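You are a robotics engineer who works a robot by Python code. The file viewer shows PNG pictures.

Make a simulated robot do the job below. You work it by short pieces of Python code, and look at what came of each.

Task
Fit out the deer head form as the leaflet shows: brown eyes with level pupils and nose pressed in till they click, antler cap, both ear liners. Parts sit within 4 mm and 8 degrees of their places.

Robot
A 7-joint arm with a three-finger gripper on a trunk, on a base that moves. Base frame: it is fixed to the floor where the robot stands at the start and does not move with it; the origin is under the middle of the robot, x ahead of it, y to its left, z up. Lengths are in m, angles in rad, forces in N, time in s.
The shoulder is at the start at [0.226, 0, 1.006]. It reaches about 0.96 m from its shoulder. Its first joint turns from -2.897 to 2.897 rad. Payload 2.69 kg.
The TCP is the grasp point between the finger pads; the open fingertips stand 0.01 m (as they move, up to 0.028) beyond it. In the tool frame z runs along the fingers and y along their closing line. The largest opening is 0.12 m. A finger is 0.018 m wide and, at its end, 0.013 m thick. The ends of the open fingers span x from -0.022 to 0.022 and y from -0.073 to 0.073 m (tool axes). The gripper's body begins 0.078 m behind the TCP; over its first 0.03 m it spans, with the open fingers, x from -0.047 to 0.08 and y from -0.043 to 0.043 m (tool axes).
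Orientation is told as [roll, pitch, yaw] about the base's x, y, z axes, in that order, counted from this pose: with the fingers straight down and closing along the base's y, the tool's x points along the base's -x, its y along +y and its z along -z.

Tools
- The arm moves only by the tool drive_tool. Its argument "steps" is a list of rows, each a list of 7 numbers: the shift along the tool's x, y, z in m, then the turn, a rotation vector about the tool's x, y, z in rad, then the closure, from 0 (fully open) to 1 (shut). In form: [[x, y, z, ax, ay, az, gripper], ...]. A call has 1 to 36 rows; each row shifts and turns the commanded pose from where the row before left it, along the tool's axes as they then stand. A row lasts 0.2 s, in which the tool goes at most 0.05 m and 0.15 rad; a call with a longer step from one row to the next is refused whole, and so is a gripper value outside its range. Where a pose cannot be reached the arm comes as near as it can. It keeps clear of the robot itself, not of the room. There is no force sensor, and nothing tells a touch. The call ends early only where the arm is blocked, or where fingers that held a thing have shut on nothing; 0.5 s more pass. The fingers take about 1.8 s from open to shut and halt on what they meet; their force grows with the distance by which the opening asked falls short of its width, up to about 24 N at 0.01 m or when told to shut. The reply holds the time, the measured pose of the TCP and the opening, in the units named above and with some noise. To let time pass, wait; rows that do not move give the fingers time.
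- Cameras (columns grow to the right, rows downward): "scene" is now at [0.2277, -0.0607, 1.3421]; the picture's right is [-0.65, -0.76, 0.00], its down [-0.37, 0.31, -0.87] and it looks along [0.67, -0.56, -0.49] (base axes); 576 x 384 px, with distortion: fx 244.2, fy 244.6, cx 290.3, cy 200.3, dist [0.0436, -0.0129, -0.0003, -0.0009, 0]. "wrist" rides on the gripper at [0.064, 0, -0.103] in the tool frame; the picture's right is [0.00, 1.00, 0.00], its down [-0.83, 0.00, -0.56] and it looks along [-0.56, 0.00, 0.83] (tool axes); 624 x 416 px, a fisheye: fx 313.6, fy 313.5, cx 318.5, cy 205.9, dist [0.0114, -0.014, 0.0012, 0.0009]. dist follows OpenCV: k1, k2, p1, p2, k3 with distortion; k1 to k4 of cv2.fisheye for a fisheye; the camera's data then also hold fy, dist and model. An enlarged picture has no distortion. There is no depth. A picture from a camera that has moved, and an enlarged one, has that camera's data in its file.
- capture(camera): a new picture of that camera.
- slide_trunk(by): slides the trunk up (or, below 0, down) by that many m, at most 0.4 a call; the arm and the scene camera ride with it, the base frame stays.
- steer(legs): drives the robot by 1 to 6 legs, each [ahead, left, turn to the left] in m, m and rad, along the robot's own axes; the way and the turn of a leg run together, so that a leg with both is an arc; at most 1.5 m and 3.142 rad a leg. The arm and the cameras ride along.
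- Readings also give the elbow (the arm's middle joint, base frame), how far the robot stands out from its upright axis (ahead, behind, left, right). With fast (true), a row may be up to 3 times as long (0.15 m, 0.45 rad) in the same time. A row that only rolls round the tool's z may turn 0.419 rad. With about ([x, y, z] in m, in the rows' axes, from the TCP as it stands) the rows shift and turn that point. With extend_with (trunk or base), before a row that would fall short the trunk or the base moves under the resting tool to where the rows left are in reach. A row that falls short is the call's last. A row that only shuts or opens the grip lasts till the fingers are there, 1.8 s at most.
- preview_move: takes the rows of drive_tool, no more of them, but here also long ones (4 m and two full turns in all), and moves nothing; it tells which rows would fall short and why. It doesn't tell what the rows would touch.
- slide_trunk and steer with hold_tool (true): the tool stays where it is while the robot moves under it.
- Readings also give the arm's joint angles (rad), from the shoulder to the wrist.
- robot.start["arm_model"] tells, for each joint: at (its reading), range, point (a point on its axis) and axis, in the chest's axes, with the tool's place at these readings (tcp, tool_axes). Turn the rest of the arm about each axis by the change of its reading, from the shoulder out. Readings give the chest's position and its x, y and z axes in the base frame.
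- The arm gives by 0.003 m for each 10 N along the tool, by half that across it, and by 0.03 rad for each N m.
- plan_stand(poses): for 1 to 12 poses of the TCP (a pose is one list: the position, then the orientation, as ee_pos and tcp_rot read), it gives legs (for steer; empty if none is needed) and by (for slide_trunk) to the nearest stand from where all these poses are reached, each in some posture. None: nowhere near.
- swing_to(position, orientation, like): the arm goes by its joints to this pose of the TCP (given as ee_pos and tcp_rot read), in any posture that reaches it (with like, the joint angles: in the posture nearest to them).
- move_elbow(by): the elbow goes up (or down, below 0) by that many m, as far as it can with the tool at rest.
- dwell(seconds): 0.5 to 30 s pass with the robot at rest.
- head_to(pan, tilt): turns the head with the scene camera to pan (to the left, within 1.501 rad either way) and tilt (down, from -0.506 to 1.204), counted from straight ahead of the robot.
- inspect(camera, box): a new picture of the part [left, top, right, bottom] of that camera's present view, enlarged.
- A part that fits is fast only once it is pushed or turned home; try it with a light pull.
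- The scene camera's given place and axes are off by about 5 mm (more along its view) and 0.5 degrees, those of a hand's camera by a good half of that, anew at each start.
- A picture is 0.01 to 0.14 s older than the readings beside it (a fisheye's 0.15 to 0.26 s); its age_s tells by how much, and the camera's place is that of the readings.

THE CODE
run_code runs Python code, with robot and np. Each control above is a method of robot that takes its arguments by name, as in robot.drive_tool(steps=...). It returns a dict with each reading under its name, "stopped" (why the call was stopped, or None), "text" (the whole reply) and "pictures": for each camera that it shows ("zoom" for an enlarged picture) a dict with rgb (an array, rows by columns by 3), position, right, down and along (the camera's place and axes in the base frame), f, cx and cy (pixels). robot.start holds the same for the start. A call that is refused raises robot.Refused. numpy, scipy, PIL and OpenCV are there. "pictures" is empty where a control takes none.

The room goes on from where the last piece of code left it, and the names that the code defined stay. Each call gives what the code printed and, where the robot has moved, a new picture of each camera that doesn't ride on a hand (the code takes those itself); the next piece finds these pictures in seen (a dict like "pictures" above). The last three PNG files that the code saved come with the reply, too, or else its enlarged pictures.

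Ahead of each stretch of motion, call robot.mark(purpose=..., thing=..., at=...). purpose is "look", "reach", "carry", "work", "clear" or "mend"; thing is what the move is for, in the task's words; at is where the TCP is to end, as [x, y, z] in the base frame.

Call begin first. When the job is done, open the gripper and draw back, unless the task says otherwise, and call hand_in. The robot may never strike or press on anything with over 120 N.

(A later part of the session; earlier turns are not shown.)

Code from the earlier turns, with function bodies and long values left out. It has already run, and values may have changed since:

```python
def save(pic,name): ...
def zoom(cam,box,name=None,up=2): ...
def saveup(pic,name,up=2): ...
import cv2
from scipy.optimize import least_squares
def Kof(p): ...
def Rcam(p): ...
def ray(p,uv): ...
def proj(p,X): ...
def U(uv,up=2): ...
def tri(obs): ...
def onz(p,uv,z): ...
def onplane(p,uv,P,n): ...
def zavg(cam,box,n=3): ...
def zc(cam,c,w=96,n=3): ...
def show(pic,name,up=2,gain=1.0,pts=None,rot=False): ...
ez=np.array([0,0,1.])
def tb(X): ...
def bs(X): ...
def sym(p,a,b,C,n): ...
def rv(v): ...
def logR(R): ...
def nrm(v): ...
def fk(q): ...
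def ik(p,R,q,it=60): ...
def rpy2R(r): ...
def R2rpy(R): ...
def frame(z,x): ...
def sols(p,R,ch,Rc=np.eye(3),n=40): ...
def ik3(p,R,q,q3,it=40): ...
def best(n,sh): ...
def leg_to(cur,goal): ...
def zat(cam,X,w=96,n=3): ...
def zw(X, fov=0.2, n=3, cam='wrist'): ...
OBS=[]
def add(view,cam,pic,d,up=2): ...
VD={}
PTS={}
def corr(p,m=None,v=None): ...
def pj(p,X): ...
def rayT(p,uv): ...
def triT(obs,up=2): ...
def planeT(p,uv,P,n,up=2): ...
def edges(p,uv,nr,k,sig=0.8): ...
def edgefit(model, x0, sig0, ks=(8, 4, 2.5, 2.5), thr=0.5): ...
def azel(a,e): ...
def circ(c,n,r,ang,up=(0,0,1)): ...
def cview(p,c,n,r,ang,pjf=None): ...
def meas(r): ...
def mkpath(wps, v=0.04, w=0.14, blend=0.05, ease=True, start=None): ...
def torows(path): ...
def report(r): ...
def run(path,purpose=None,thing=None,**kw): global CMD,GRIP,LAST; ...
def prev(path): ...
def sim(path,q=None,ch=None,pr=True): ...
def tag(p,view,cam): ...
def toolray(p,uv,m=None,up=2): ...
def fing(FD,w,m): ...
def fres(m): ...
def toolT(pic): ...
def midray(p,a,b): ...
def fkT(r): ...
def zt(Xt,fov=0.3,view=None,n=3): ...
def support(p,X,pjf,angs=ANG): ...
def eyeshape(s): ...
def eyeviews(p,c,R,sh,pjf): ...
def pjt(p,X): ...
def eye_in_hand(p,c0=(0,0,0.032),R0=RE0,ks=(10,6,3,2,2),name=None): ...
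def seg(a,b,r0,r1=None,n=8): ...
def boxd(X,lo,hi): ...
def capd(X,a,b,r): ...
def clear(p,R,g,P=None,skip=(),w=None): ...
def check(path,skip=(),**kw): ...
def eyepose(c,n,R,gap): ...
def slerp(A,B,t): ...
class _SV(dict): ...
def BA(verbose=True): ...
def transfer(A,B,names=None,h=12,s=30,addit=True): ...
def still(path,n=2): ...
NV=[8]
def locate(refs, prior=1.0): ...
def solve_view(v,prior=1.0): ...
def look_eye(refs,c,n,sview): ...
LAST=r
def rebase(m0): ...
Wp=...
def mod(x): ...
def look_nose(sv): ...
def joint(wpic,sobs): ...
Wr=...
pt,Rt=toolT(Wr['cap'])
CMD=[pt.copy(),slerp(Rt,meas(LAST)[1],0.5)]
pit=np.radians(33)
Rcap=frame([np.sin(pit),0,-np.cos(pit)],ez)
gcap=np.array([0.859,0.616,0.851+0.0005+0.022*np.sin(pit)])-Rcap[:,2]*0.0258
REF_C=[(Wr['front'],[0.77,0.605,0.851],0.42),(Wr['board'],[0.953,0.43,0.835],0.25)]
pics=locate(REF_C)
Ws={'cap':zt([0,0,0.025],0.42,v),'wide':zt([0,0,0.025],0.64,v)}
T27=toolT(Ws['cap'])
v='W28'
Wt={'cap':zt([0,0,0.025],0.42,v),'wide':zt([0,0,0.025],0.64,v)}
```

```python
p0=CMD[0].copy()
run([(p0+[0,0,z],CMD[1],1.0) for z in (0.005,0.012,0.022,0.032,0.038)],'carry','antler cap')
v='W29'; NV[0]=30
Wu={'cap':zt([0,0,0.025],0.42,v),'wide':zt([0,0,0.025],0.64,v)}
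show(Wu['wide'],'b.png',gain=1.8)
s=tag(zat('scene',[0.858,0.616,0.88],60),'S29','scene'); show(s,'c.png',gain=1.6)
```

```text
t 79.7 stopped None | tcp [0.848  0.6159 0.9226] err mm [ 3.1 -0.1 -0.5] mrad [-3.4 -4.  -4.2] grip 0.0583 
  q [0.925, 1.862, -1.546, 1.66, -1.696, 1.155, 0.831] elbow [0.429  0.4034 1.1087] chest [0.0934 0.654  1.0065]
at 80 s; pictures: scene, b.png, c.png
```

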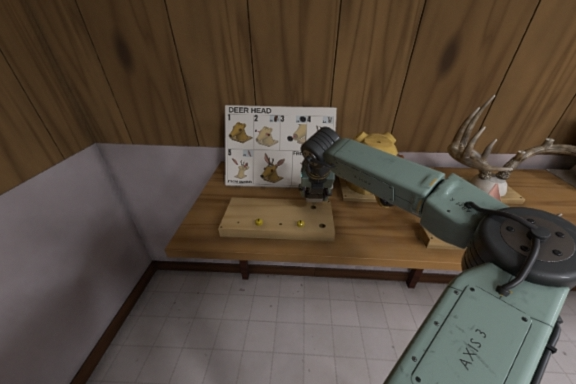

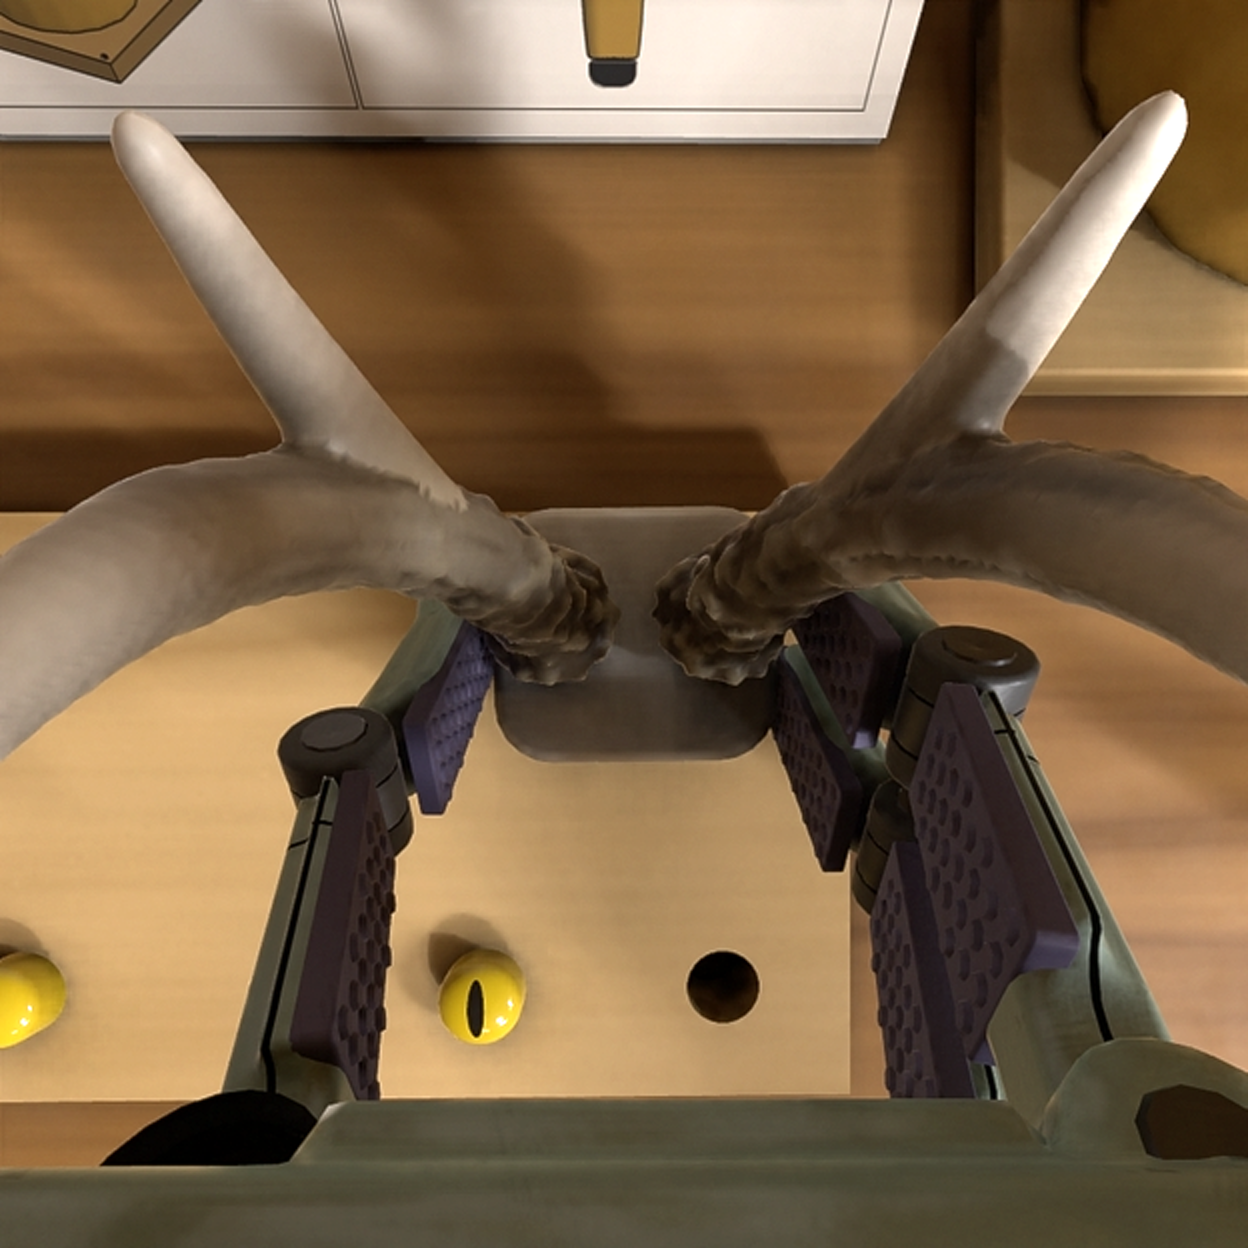

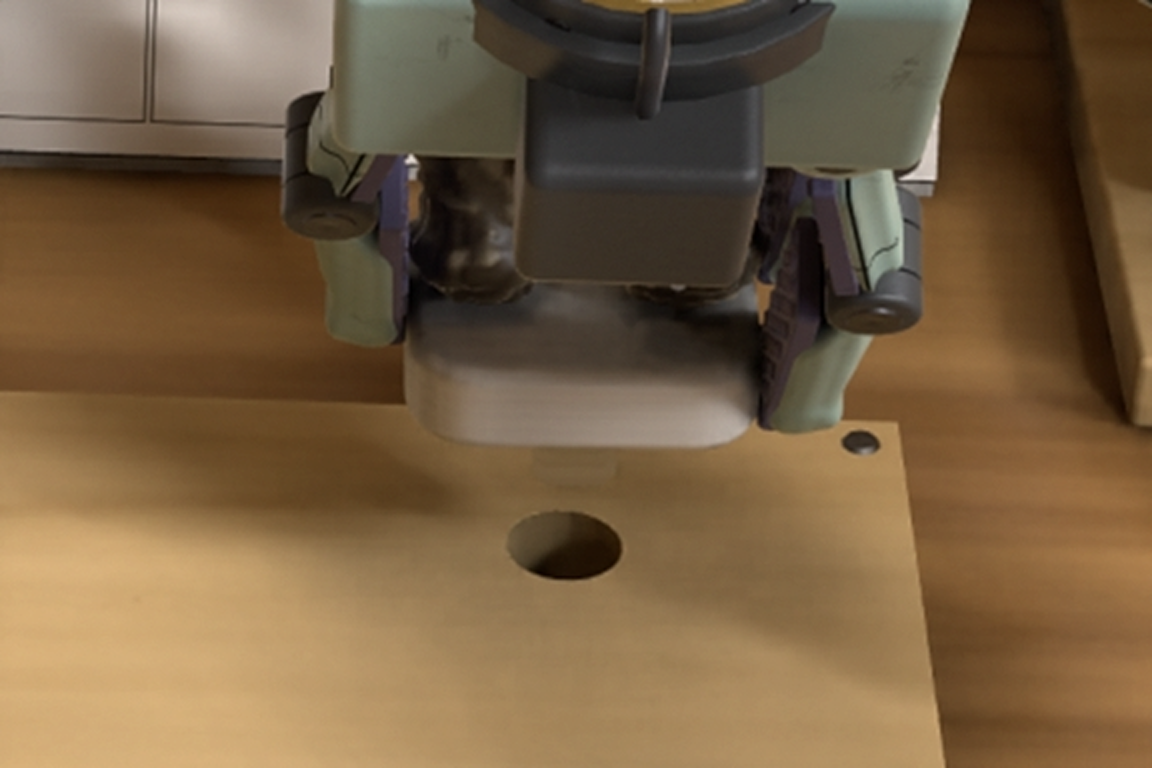

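```python
add('S29','scene',s,dict(trayS2=(860,442),trayC2=(898,422))); solve_view('S29')
print('tray hole',planeT(s,(565,545),[0,0,0.8514],ez))
def rrect(a,b,r,z):
    P=[];Tn=[]
    for sx,sy,a0 in ((1,1,0),(-1,1,90),(-1,-1,180),(1,-1,270)):
        for t in np.radians(a0+np.linspace(0,90,8)): P.append([sx*(a-r)+r*np.cos(t),sy*(b-r)+r*np.sin(t),z]);Tn.append([-np.sin(t),np.cos(t),0])
    for y in np.linspace(-b+r,b-r,14): P+=[[a,y,z],[-a,y,z]]; Tn+=[[0,1,0]]*2
    for x in np.linspace(-a+r,-0.006,6): P+=[[x,b,z],[x,-b,z]]; Tn+=[[1,0,0]]*2
    P=np.array(P);Tn=np.array(Tn,float); k=~((P[:,0]>0)&(np.abs(P[:,1])>0.022)); return P[k],Tn[k]
def pview(p,P,Tn,c,R,pjf):
    a=pjf(p,P@R.T+c); return (p,a,pjf(p,(P+1e-4*Tn)@R.T+c)-a)
def mod(x):
    P,Tn=rrect(x[3],x[4],x[5],0.0128); return [pview(p,P,Tn,np.r_[x[:2],0.8514],rv([0,0,x[2]]),pj) for p in (Wr['cap'],Ws['cap'])]
x=edgefit(mod,[0.858,0.6156,0,0.026,0.029,0.012],[.001,.001,.02,.001,.001,.002],ks=(5,3,2)); print(x); CAPX=x
C0=np.r_[x[:2],0.8514]; RC0=rv([0,0,x[2]]); PP,PTn=rrect(x[3],x[4],x[5],0.0128)
def ncc(A,B,uv,h=10,s=14):
    c=np.round(U(uv)).astype(int); t=A['rgb'][c[1]-h:c[1]+h+1,c[0]-h:c[0]+h+1]; x0,y0=max(0,c[0]-h-s),max(0,c[1]-h-s); im=B['rgb'][y0:c[1]+h+s+1,x0:c[0]+h+s+1]
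    m=cv2.matchTemplate(im,t,cv2.TM_CCOEFF_NORMED); j,i=np.unravel_index(m.argmax(),m.shape); f=lambda a,b,c:0.5*(a-c)/(a-2*b+c)
    return c,np.array([x0+i+h+f(*m[j,i-1:i+2]),y0+j+h+f(*m[j-1:j+2,i])]),m.max()
FE=[('wide',(134,128),0.958),('wide',(1187,122),0.958),('wide',(286,446),0.925),('wide',(1011,443),0.925),('cap',(612,657),0.872),('cap',(684,654),0.872),('cap',(832,775),0.872),('cap',(550,765),0.872),('cap',(335,455),0.912),('cap',(775,552),0.885)]
def cap_in_hand(Wx):
    fe=[]
    for k,uv,z in FE:
        a,b,sc=ncc(Ws[k],Wx[k],uv)
        if sc>0.8: fe.append((Wx[k],RC0.T@(planeT(Ws[k],a,[0,0,z],ez,up=1)-C0),b))
    c0=T27[1].T@(C0-T27[0]); R0=T27[1].T@RC0
    r=least_squares(lambda x:np.concatenate([pjt(p,rv(x[3:])@R0@X+c0+x[:3])[0]-b for p,X,b in fe]),np.zeros(6),x_scale=0.001,loss='soft_l1',f_scale=0.5)
    print('n',len(fe),'res',np.abs(r.fun).max().round(2),'shift mm',r.x[:3]*1e3,'deg',np.degrees(r.x[3:]))
    return c0+r.x[:3],rv(r.x[3:])@R0
CC,CR=cap_in_hand(Wu); print(CC)
show(Wu['cap'],'a.png',gain=1.8,pts=pjt(Wu['cap'],PP@CR.T+CC)); show(Ws['cap'],'b.png',gain=1.8,pts=pj(Ws['cap'],PP@RC0.T+C0))
p,R=meas(LAST); print('peg tip front edge',planeT(s,(575,484),p+R@CC-[0.005,0,0],[1,0,0])-(p+R@CC))
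```

```text
S29 n 2 rms px 0.25 dv [-0.0001  0.      0.     -0.     -0.     -0.    ]
tray hole [0.8576 0.6155 0.8514]
edgefit n 114 median px 0.11 inl 0.98
[0.8581 0.6158 0.0004 0.0258 0.029  0.0116]
n 9 res 2.5 shift mm [ 0.2143 -0.0509  1.0208] deg [ 0.0291 -0.215  -0.5014]
[-0.0079 -0.0001  0.0366]
peg tip front edge [-0.005  -0.0012 -0.0224]
at 80 s; pictures: a.png, b.png
```

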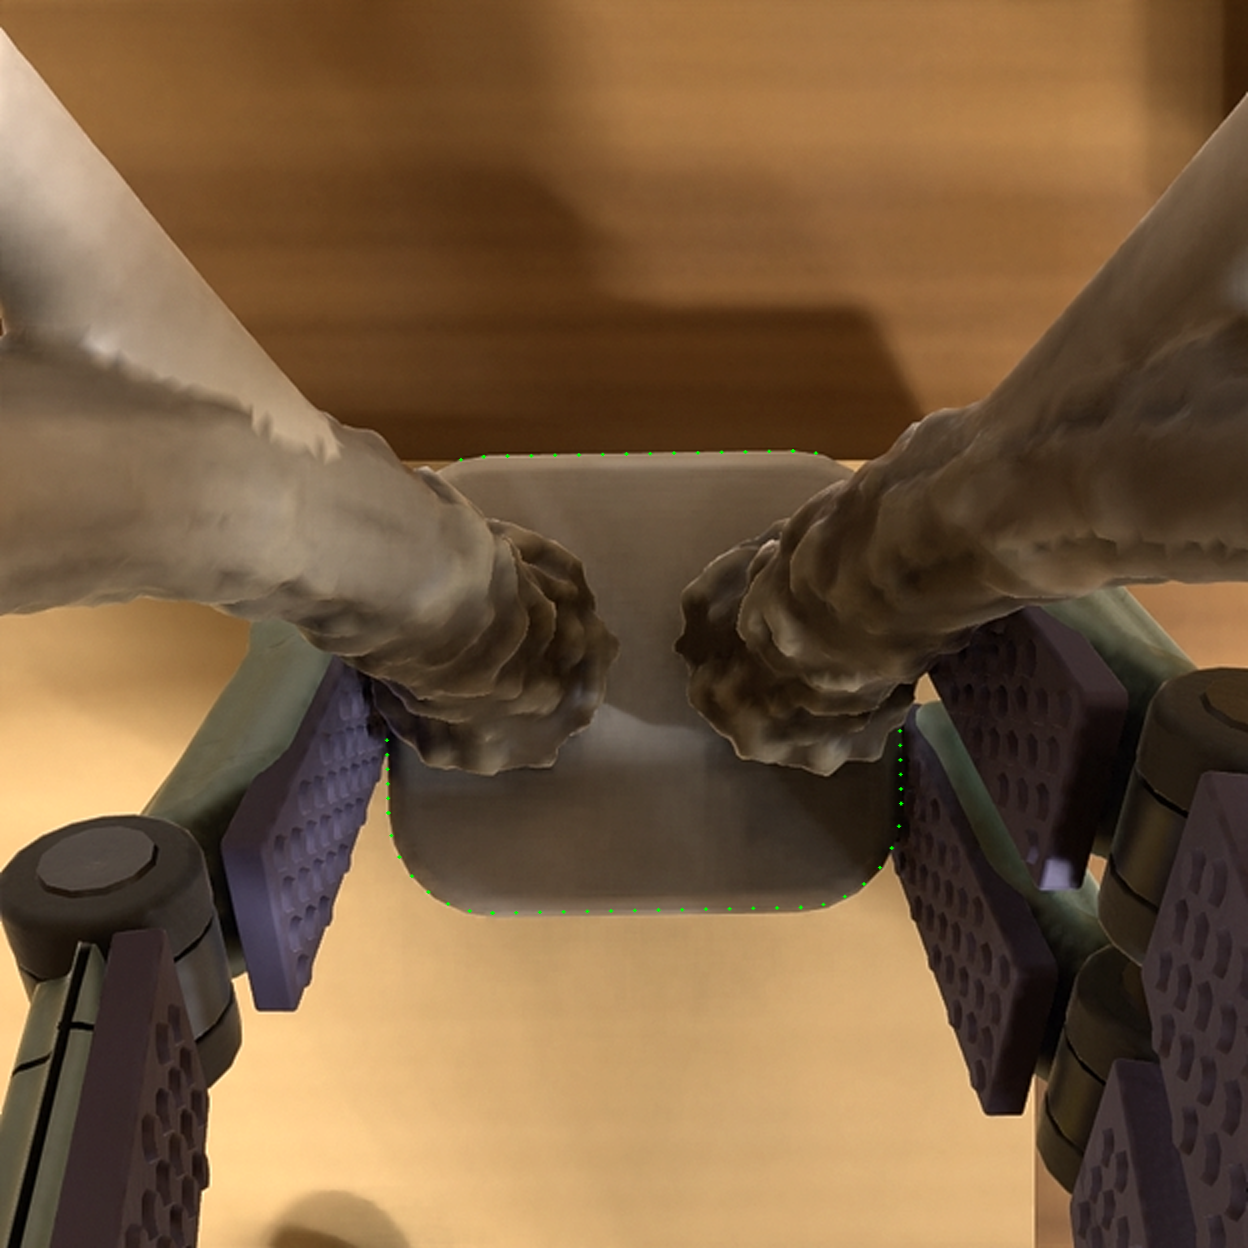

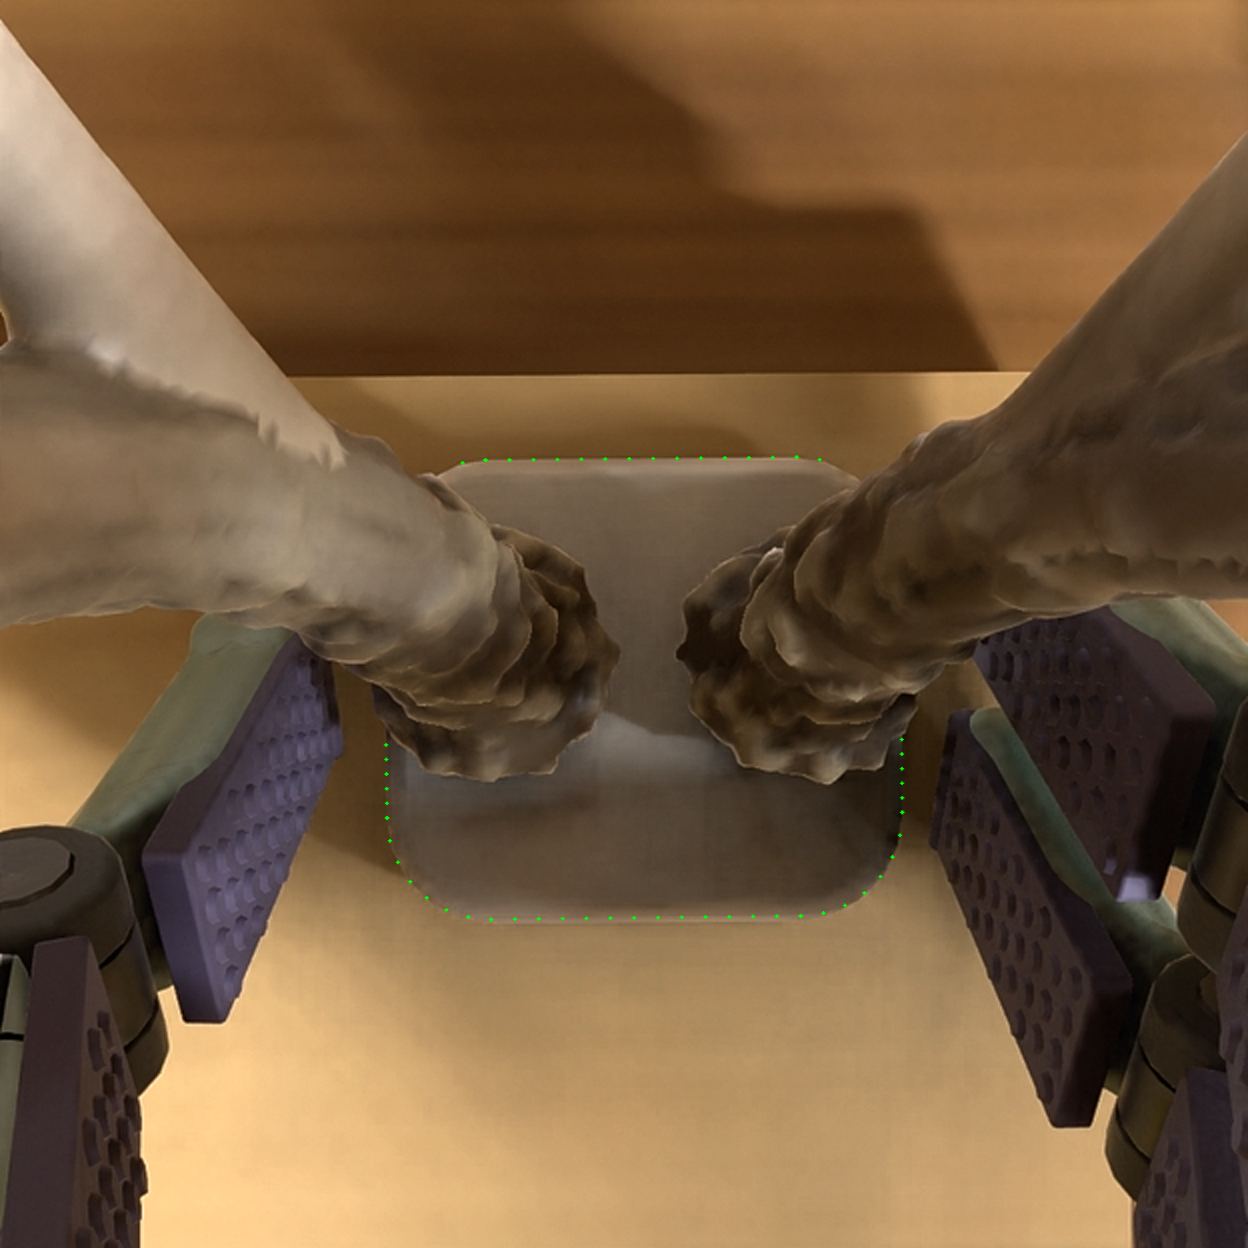

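```python
Rcg=CR.T
TS=np.mean([PTS[k] for k in ('tFL','tFR','tBL','tBR')],0); print(TS)
CMD=list(meas(LAST))
up=np.array([0.813,0.646,1.098])-Rcg@CC
path=mkpath([(up,Rcg,None)],v=0.035); check(path,skip=('ant',)); prev(path)
run(path,'carry','antler cap')
robot.mark(purpose='carry',thing='antler cap',at=[float(x) for x in bs(CMD[0]+[0.10,-0.23,0])])
m0=meas(LAST); r=robot.steer(legs=[[0.10,-0.23,0.0]]); LAST=r; rebase(m0); report(r)
r=robot.dwell(seconds=0.5); LAST=r
v='W30'; NV[0]=31
Wv={'cap':zt([0,0,0.025],0.42,v),'wide':zt([0,0,0.025],0.64,v),'top':tag(zw([1.0,0.416,1.033],0.27),v,'wrist')}
cap_in_hand(Wv)
show(Wv['top'],'a.png',gain=1.3,pts=pj(Wv['top'],[PTS[k] for k in ('tFL','tFR','tBL','tBR','LE1','RE1')])); show(Wv['wide'],'b.png',gain=1.5)
```

```text
[0.974  0.4154 1.0332]
[0.844 0.618 0.939]  [ 0.93  1.88 -1.52  1.66 -1.67  1.17  0.83] el [0.43 0.4  1.12] [('head', 0.131, 'fing'), ('leaf', 0.169, 'fing')]
[0.837 0.623 0.971]  [ 0.93  1.92 -1.48  1.65 -1.63  1.21  0.82] el [0.42 0.4  1.13] [('head', 0.134, 'fing'), ('leaf', 0.192, 'fing')]
[0.829 0.627 1.003]  [ 0.94  1.96 -1.43  1.64 -1.58  1.26  0.8 ] el [0.42 0.41 1.15] [('head', 0.143, 'fing'), ('leaf', 0.216, 'fing')]
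[0.822 0.632 1.035]  [ 0.94  2.   -1.39  1.62 -1.53  1.3   0.79] el [0.41 0.41 1.16] [('head', 0.156, 'fing'), ('leaf', 0.239, 'fing')]
[0.815 0.637 1.067]  [ 0.93  2.04 -1.34  1.59 -1.49  1.34  0.78] el [0.41 0.42 1.18] [('head', 0.174, 'fing'), ('leaf', 0.262, 'fing')]
[0.807 0.641 1.099]  [ 0.93  2.08 -1.3   1.55 -1.45  1.39  0.76] el [0.41 0.43 1.19] [('head', 0.195, 'fing'), ('leaf', 0.285, 'fing')]
[0.802 0.644 1.122]  [ 0.92  2.11 -1.28  1.52 -1.42  1.42  0.74] el [0.4  0.43 1.2 ] [('head', 0.211, 'fing'), ('leaf', 0.302, 'fing')]
[0.799 0.646 1.133]  [ 0.91  2.13 -1.26  1.5  -1.41  1.44  0.74] el [0.4  0.44 1.21] [('head', 0.219, 'fing'), ('leaf', 0.31, 'fing')]
every row is in reach
t 81.7 stopped None | tcp [0.7978 0.6458 1.1335] err mm [-1.6 -0.2  0.6] mrad [4.7 3.7 0.4] grip 0.0583 
  q [0.834, 1.943, -1.086, 1.499, -1.614, 1.637, 0.747] elbow [0.4383 0.4298 1.1533] chest [0.094  0.6546 1.0073]
t 84.3 stopped None | tcp [0.8972 0.422  1.133 ] err mm [-1.6 -0.2  0.6] mrad [4.7 3.7 0.4] grip 0.0583 
  q [0.834, 1.943, -1.087, 1.499, -1.616, 1.635, 0.745] elbow [0.5373 0.208  1.1522] chest [0.1929 0.431  1.0079]
Traceback (most recent call last):
  File "code75", line 13, in <module>
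    cap_in_hand(Wv)
    ~~~~~~~~~~~^^^^
  File "code74", line 25, in cap_in_hand
    a,b,sc=ncc(Ws[k],Wx[k],uv)
           ~~~^^^^^^^^^^^^^^^^
  File "code74", line 20, in ncc
    return c,np.array([x0+i+h+f(*m[j,i-1:i+2]),y0+j+h+f(*m[j-1:j+2,i])]),m.max()
                              ~^^^^^^^^^^^^^^^
TypeError: ncc.<locals>.<lambda>() missing 3 required positional arguments: 'a', 'b', and 'c'
at 85 s; pictures: scene, 732_zoom.png, 733_zoom.png, 734_zoom.png
```

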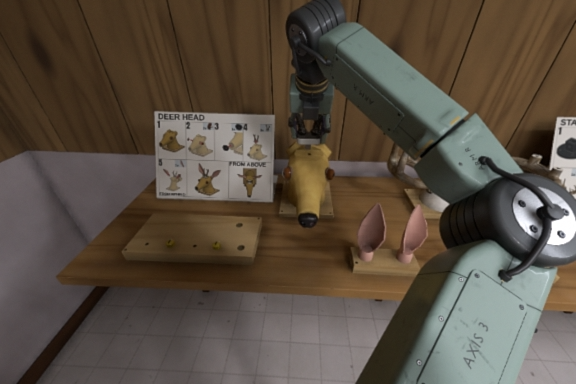

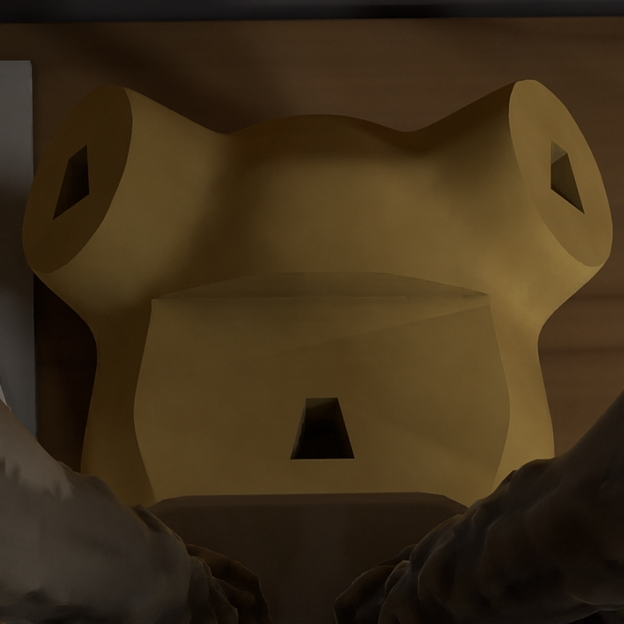

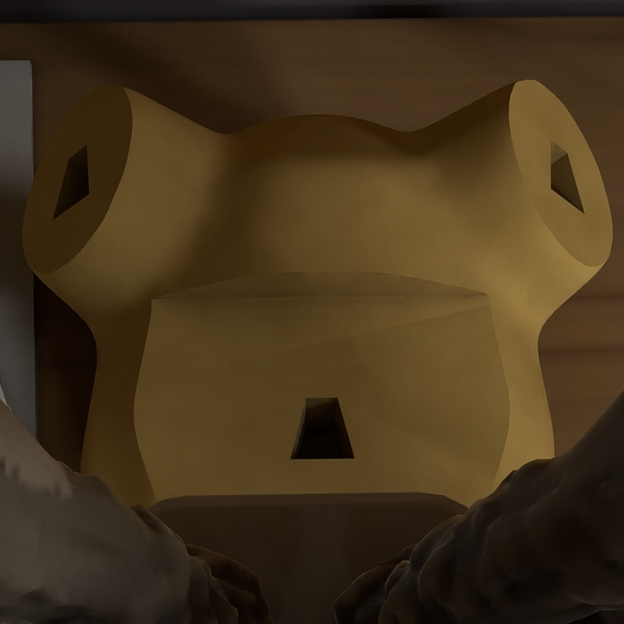

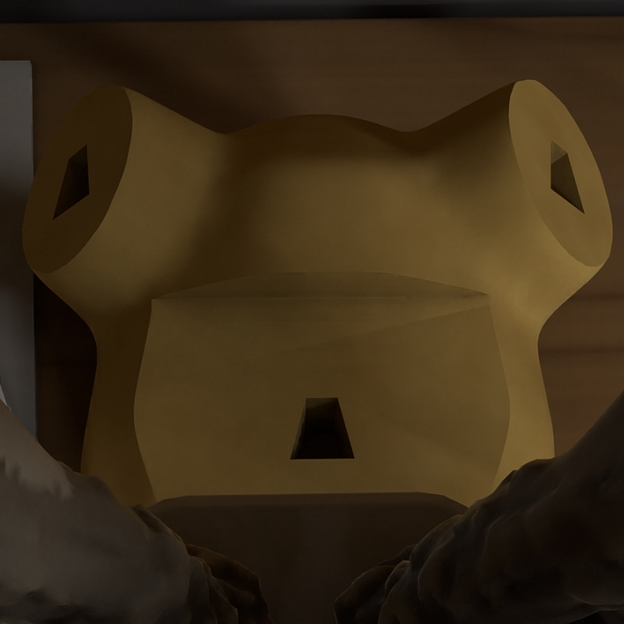

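```python
Sv=tag(zat('scene',[0.95,0.416,1.055],84),'S30','scene'); p,R=meas(LAST)
show(Wv['top'],'a.png',gain=2.2,pts=pjt(Wv['top'],PP@CR.T+CC)); show(Wv['wide'],'b.png',gain=2.2); show(Sv,'c.png',gain=1.6,pts=pj(Sv,[p+R@(CC+CR@[0,0,-0.023])]))
```

```text
at 85 s; pictures: a.png, b.png, c.png
```

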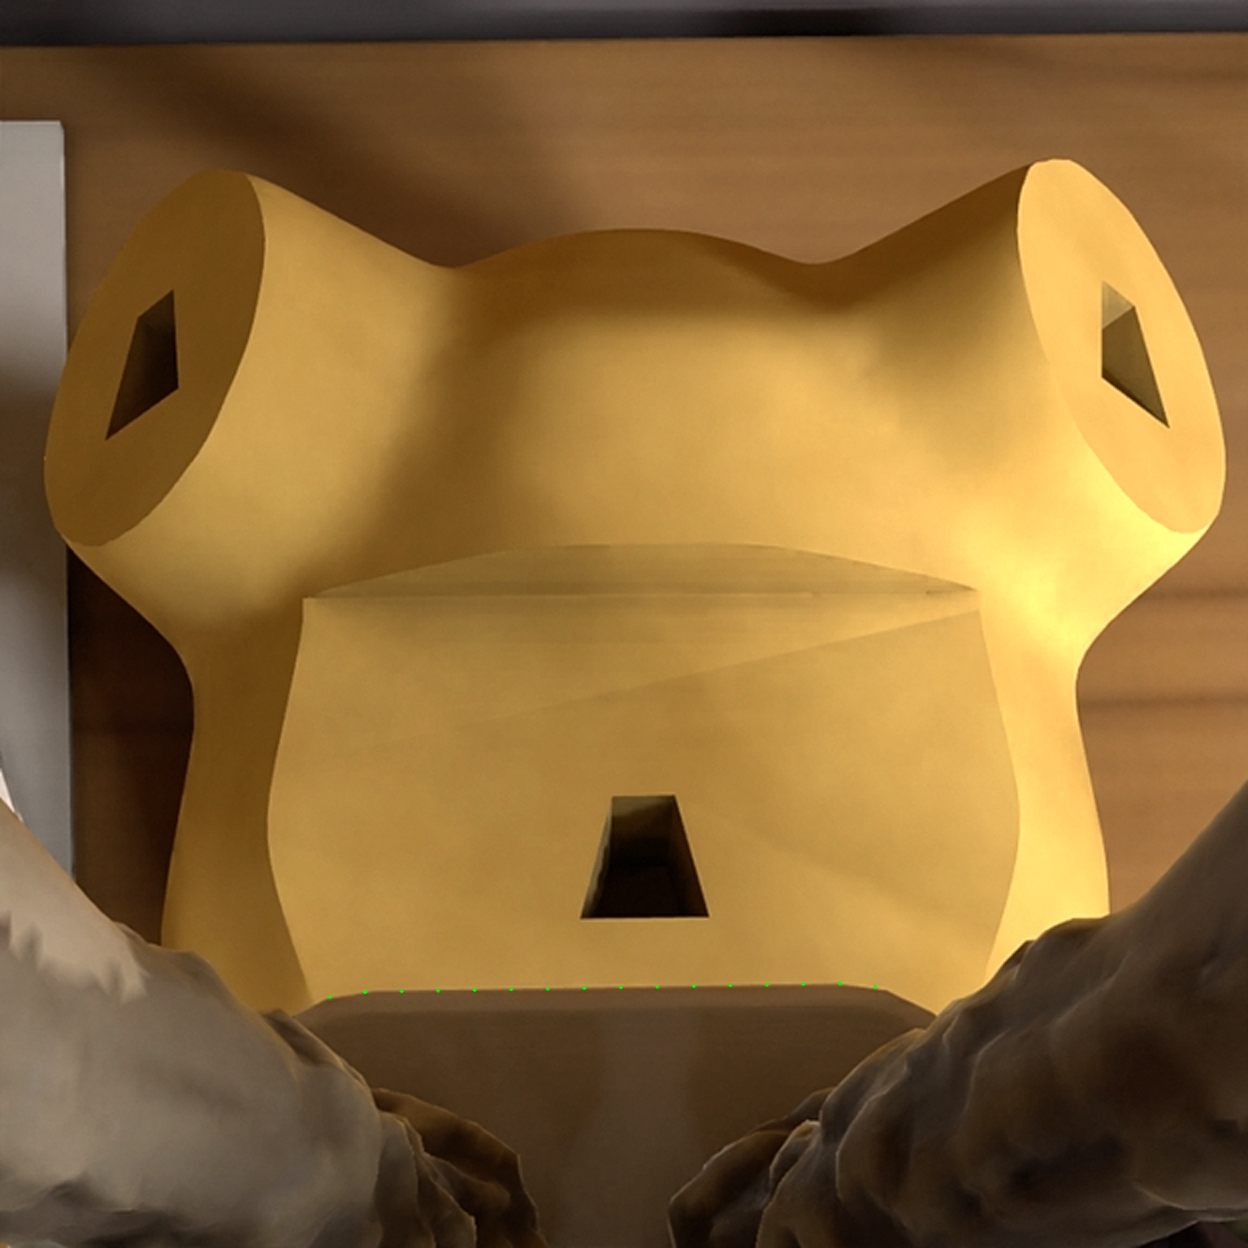

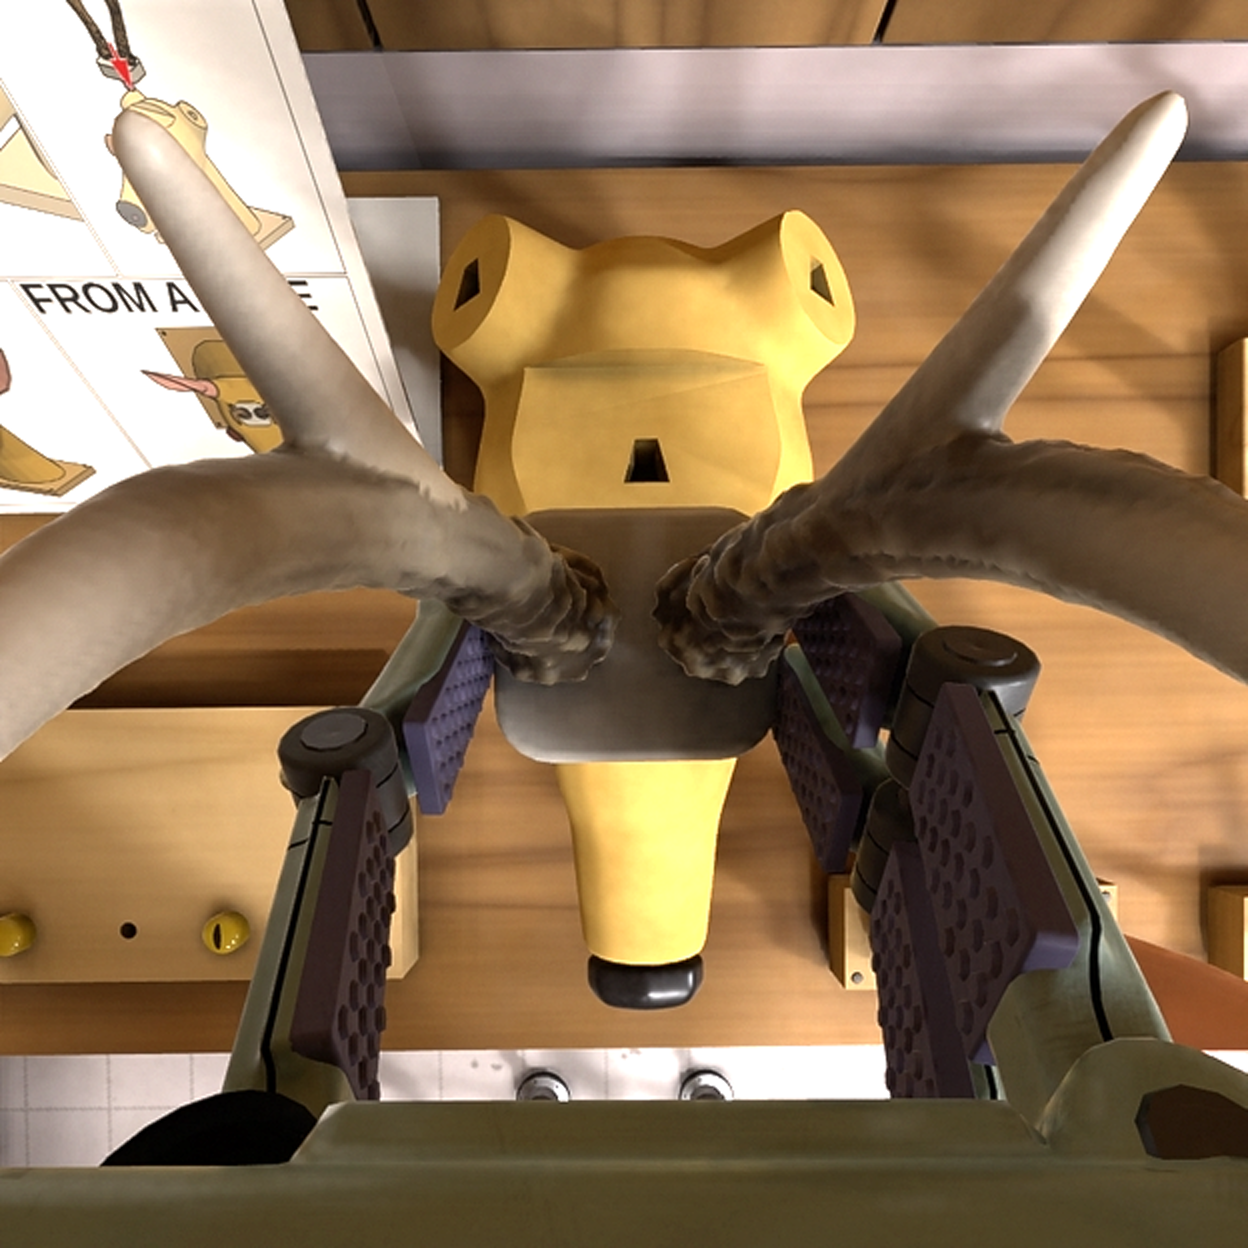

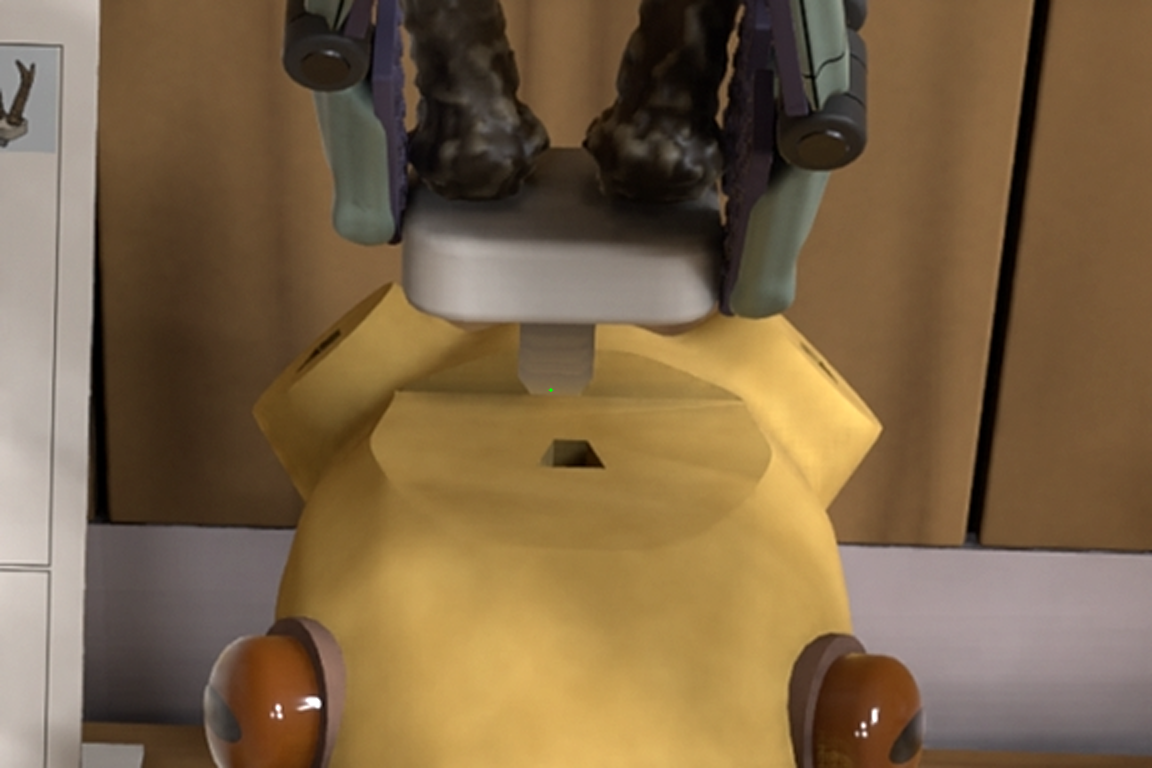

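```python
add(v,'wrist',Wv['top'],dict(tFL=(580,919),tFR=(710,917),tBR=(675,795),tBL=(612,796),RE1=(179,388),RE2=(174,289),RE3=(137,318),RE4=(104,441),LE1=(1102,377),LE2=(1103,280),LE3=(1135,307),LE4=(1170,429)))
add(v,'wrist',Wv['wide'],dict(hole2=(128.5,931),earS1=(857,978)))
add('S30','scene',Sv,dict(tFL=(539,467),tFR=(606,469),tBR=(587,440),tBL=(554,439)))
OBS[:]=[o for o in OBS if not(o[3] in('LE4','RE4') and o[0] in ('S0','S14'))]
BA(['tFL','tFR','tBL','tBR','RE1','RE2','RE3','RE4','LE1','LE2','LE3','LE4'])
TS=np.mean([PTS[k] for k in ('tFL','tFR','tBL','tBR')],0)
pt,Rt=toolT(Wv['top']); print(pt,logR(Rt@Rcg.T),VD[v]); print('peg tip px',pj(Sv,pt+Rt@(CC+CR@[-0.004,0,-0.023]))*2+.5)
CMD=[pt.copy(),Rt.copy()]
tgt=TS+[0,0,0.0275]-Rcg@CC
run(still(mkpath([(tgt+[0,0,0.018],Rcg,None),(tgt,Rcg,None)],v=0.022,blend=0.015)),'carry','antler cap')
REF_T=[(Wv['top'],[1.03,0.416,1.033],0.42)]
def look_cap(sv):
    pics=locate(REF_T); w=pics[0]; pt,Rt=toolT(w); print('tool',pt,logR(Rt@Rcg.T),'socket - peg',(TS-pt-Rt@CC)*1e3)
    show(w,'a.png',gain=2.0,pts=pjt(w,PP@CR.T+CC))
    s=tag(zat('scene',TS+[0,0,0.015],52),sv,'scene'); show(s,'b.png',gain=1.7)
    return pt,Rt,w,s
pt,Rt,w,s=look_cap('S31')
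```

```text
cost 156.6 dof 426 scene [ 0.0012 -0.0026 -0.003   0.0011 -0.0005 -0.0049] wrist [-0.0026 -0.0018  0.0022 -0.0042  0.0024  0.0053] sd [0.0002 0.0003 0.0004 0.0008 0.0007 0.0008]
worst [('S1', 'hFR', 0.62), ('W0', 'trayS2', 0.6), ('S13', 'trayC4', 0.59), ('S0', 'hFR', 0.53), ('S2', 'antR', 0.53)]
tFL [0.9673 0.4225 1.0332] [0.0003 0.0003 0.0004]
tFR [0.9672 0.408  1.0332] [0.0003 0.0003 0.0004]
tBR [0.9808 0.4118 1.0333] [0.0003 0.0004 0.0004]
tBL [0.9808 0.4189 1.0333] [0.0003 0.0004 0.0004]
LE1 [1.0252 0.3639 1.037 ] [0.0004 0.0004 0.0004]
LE2 [1.0385 0.3626 1.0329] [0.0004 0.0004 0.0004]
LE3 [1.0386 0.3575 1.028 ] [0.0004 0.0004 0.0004]
LE4 [1.025  0.3533 1.027 ] [0.0004 0.0004 0.0004]
RE1 [1.0251 0.4666 1.0372] [0.0003 0.0004 0.0004]
RE2 [1.0388 0.4679 1.033 ] [0.0004 0.0005 0.0004]
RE3 [1.0386 0.4731 1.0282] [0.0004 0.0005 0.0004]
RE4 [1.0251 0.4774 1.0271] [0.0003 0.0004 0.0004]
[0.898  0.4211 1.1328] [0.0007 0.0042 0.0061] [-0.0004  0.0001  0.0001  0.     -0.0003 -0.0004]
peg tip px [[553.0794 399.6512]]
t 86.2 stopped None | tcp [0.9611 0.4156 1.0953] err mm [ 0.7  0.3 -0.4] mrad [ 6.3  2.7 -4.5] grip 0.0583 
  q [0.737, 1.895, -1.192, 1.337, -1.689, 1.543, 0.661] elbow [0.5656 0.2292 1.1327] chest [0.1931 0.4308 1.008 ]
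transferred ['RE2', 'RE3', 'LE1', 'LE2', 'LE3']
W31 n 5 rms px 0.88 dv [ 0.0013  0.0012 -0.0002 -0.0002  0.0001  0.002 ]
tool [0.9602 0.415  1.0953] [ 0.0027  0.0012 -0.0027] socket - peg [  0.2552   0.2509 -27.0604]
at 86 s; pictures: scene, a.png, b.png
```

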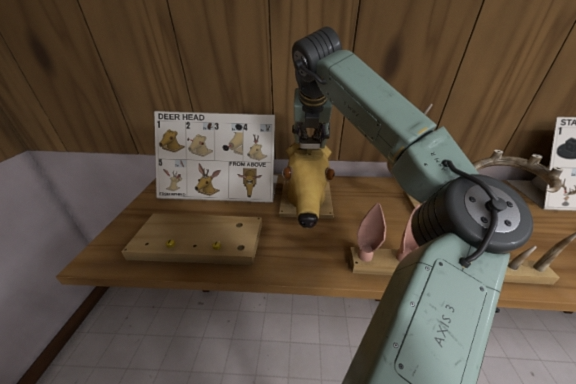

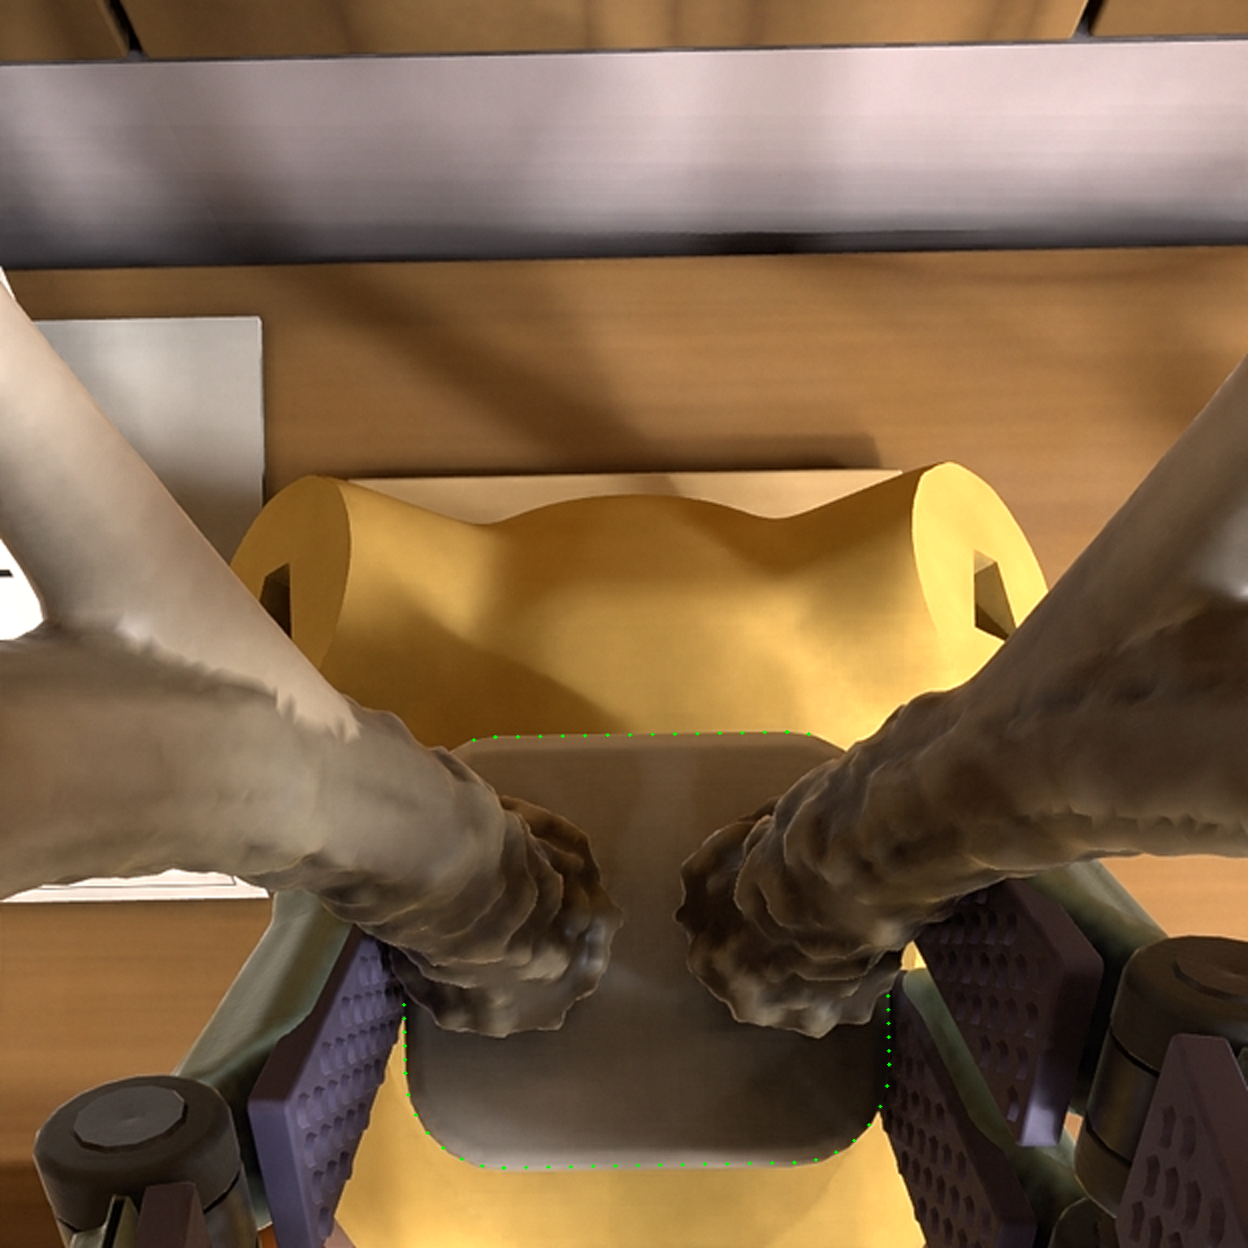

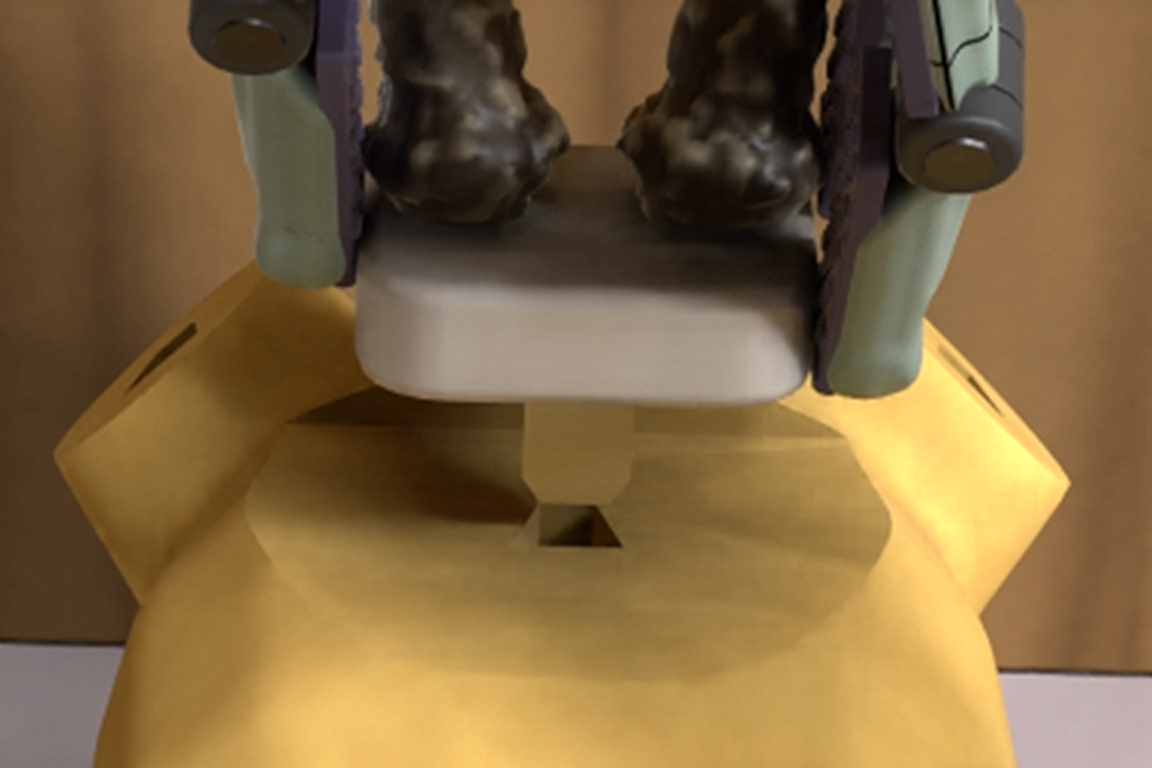

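```python
Rc_=rv([-0.003,-0.001,0.003])@CMD[1]
seat=CMD[0]+np.array([0.0001,0.0007,-0.0271])+(CMD[1]-Rc_)@CC
run(still([(seat+ez*g,Rc_,1.0) for g in (0.025,0.022,0.0195,0.017,0.0135,0.010)]),'work','antler cap')
pt,Rt,w,s=look_cap('S32')
```

```text
t 87.9 stopped None | tcp [0.9596 0.4169 1.0792] err mm [-0.9  0.9  0.6] mrad [-0.7  3.8 -7.1] grip 0.0583 
  q [0.747, 1.878, -1.21, 1.374, -1.705, 1.527, 0.682] elbow [0.5633 0.224  1.1289] chest [0.1931 0.4308 1.008 ]
transferred ['tBL', 'RE2', 'RE3', 'LE1', 'LE2', 'LE3']
W32 n 6 rms px 11.94 dv [ 0.0005 -0.0005  0.0006  0.0006  0.001   0.0024]
tool [0.9598 0.4164 1.0794] [-0.0062  0.0034 -0.0041] socket - peg [  0.7043  -0.8558 -11.1417]
at 88 s; pictures: scene, a.png, b.png
```

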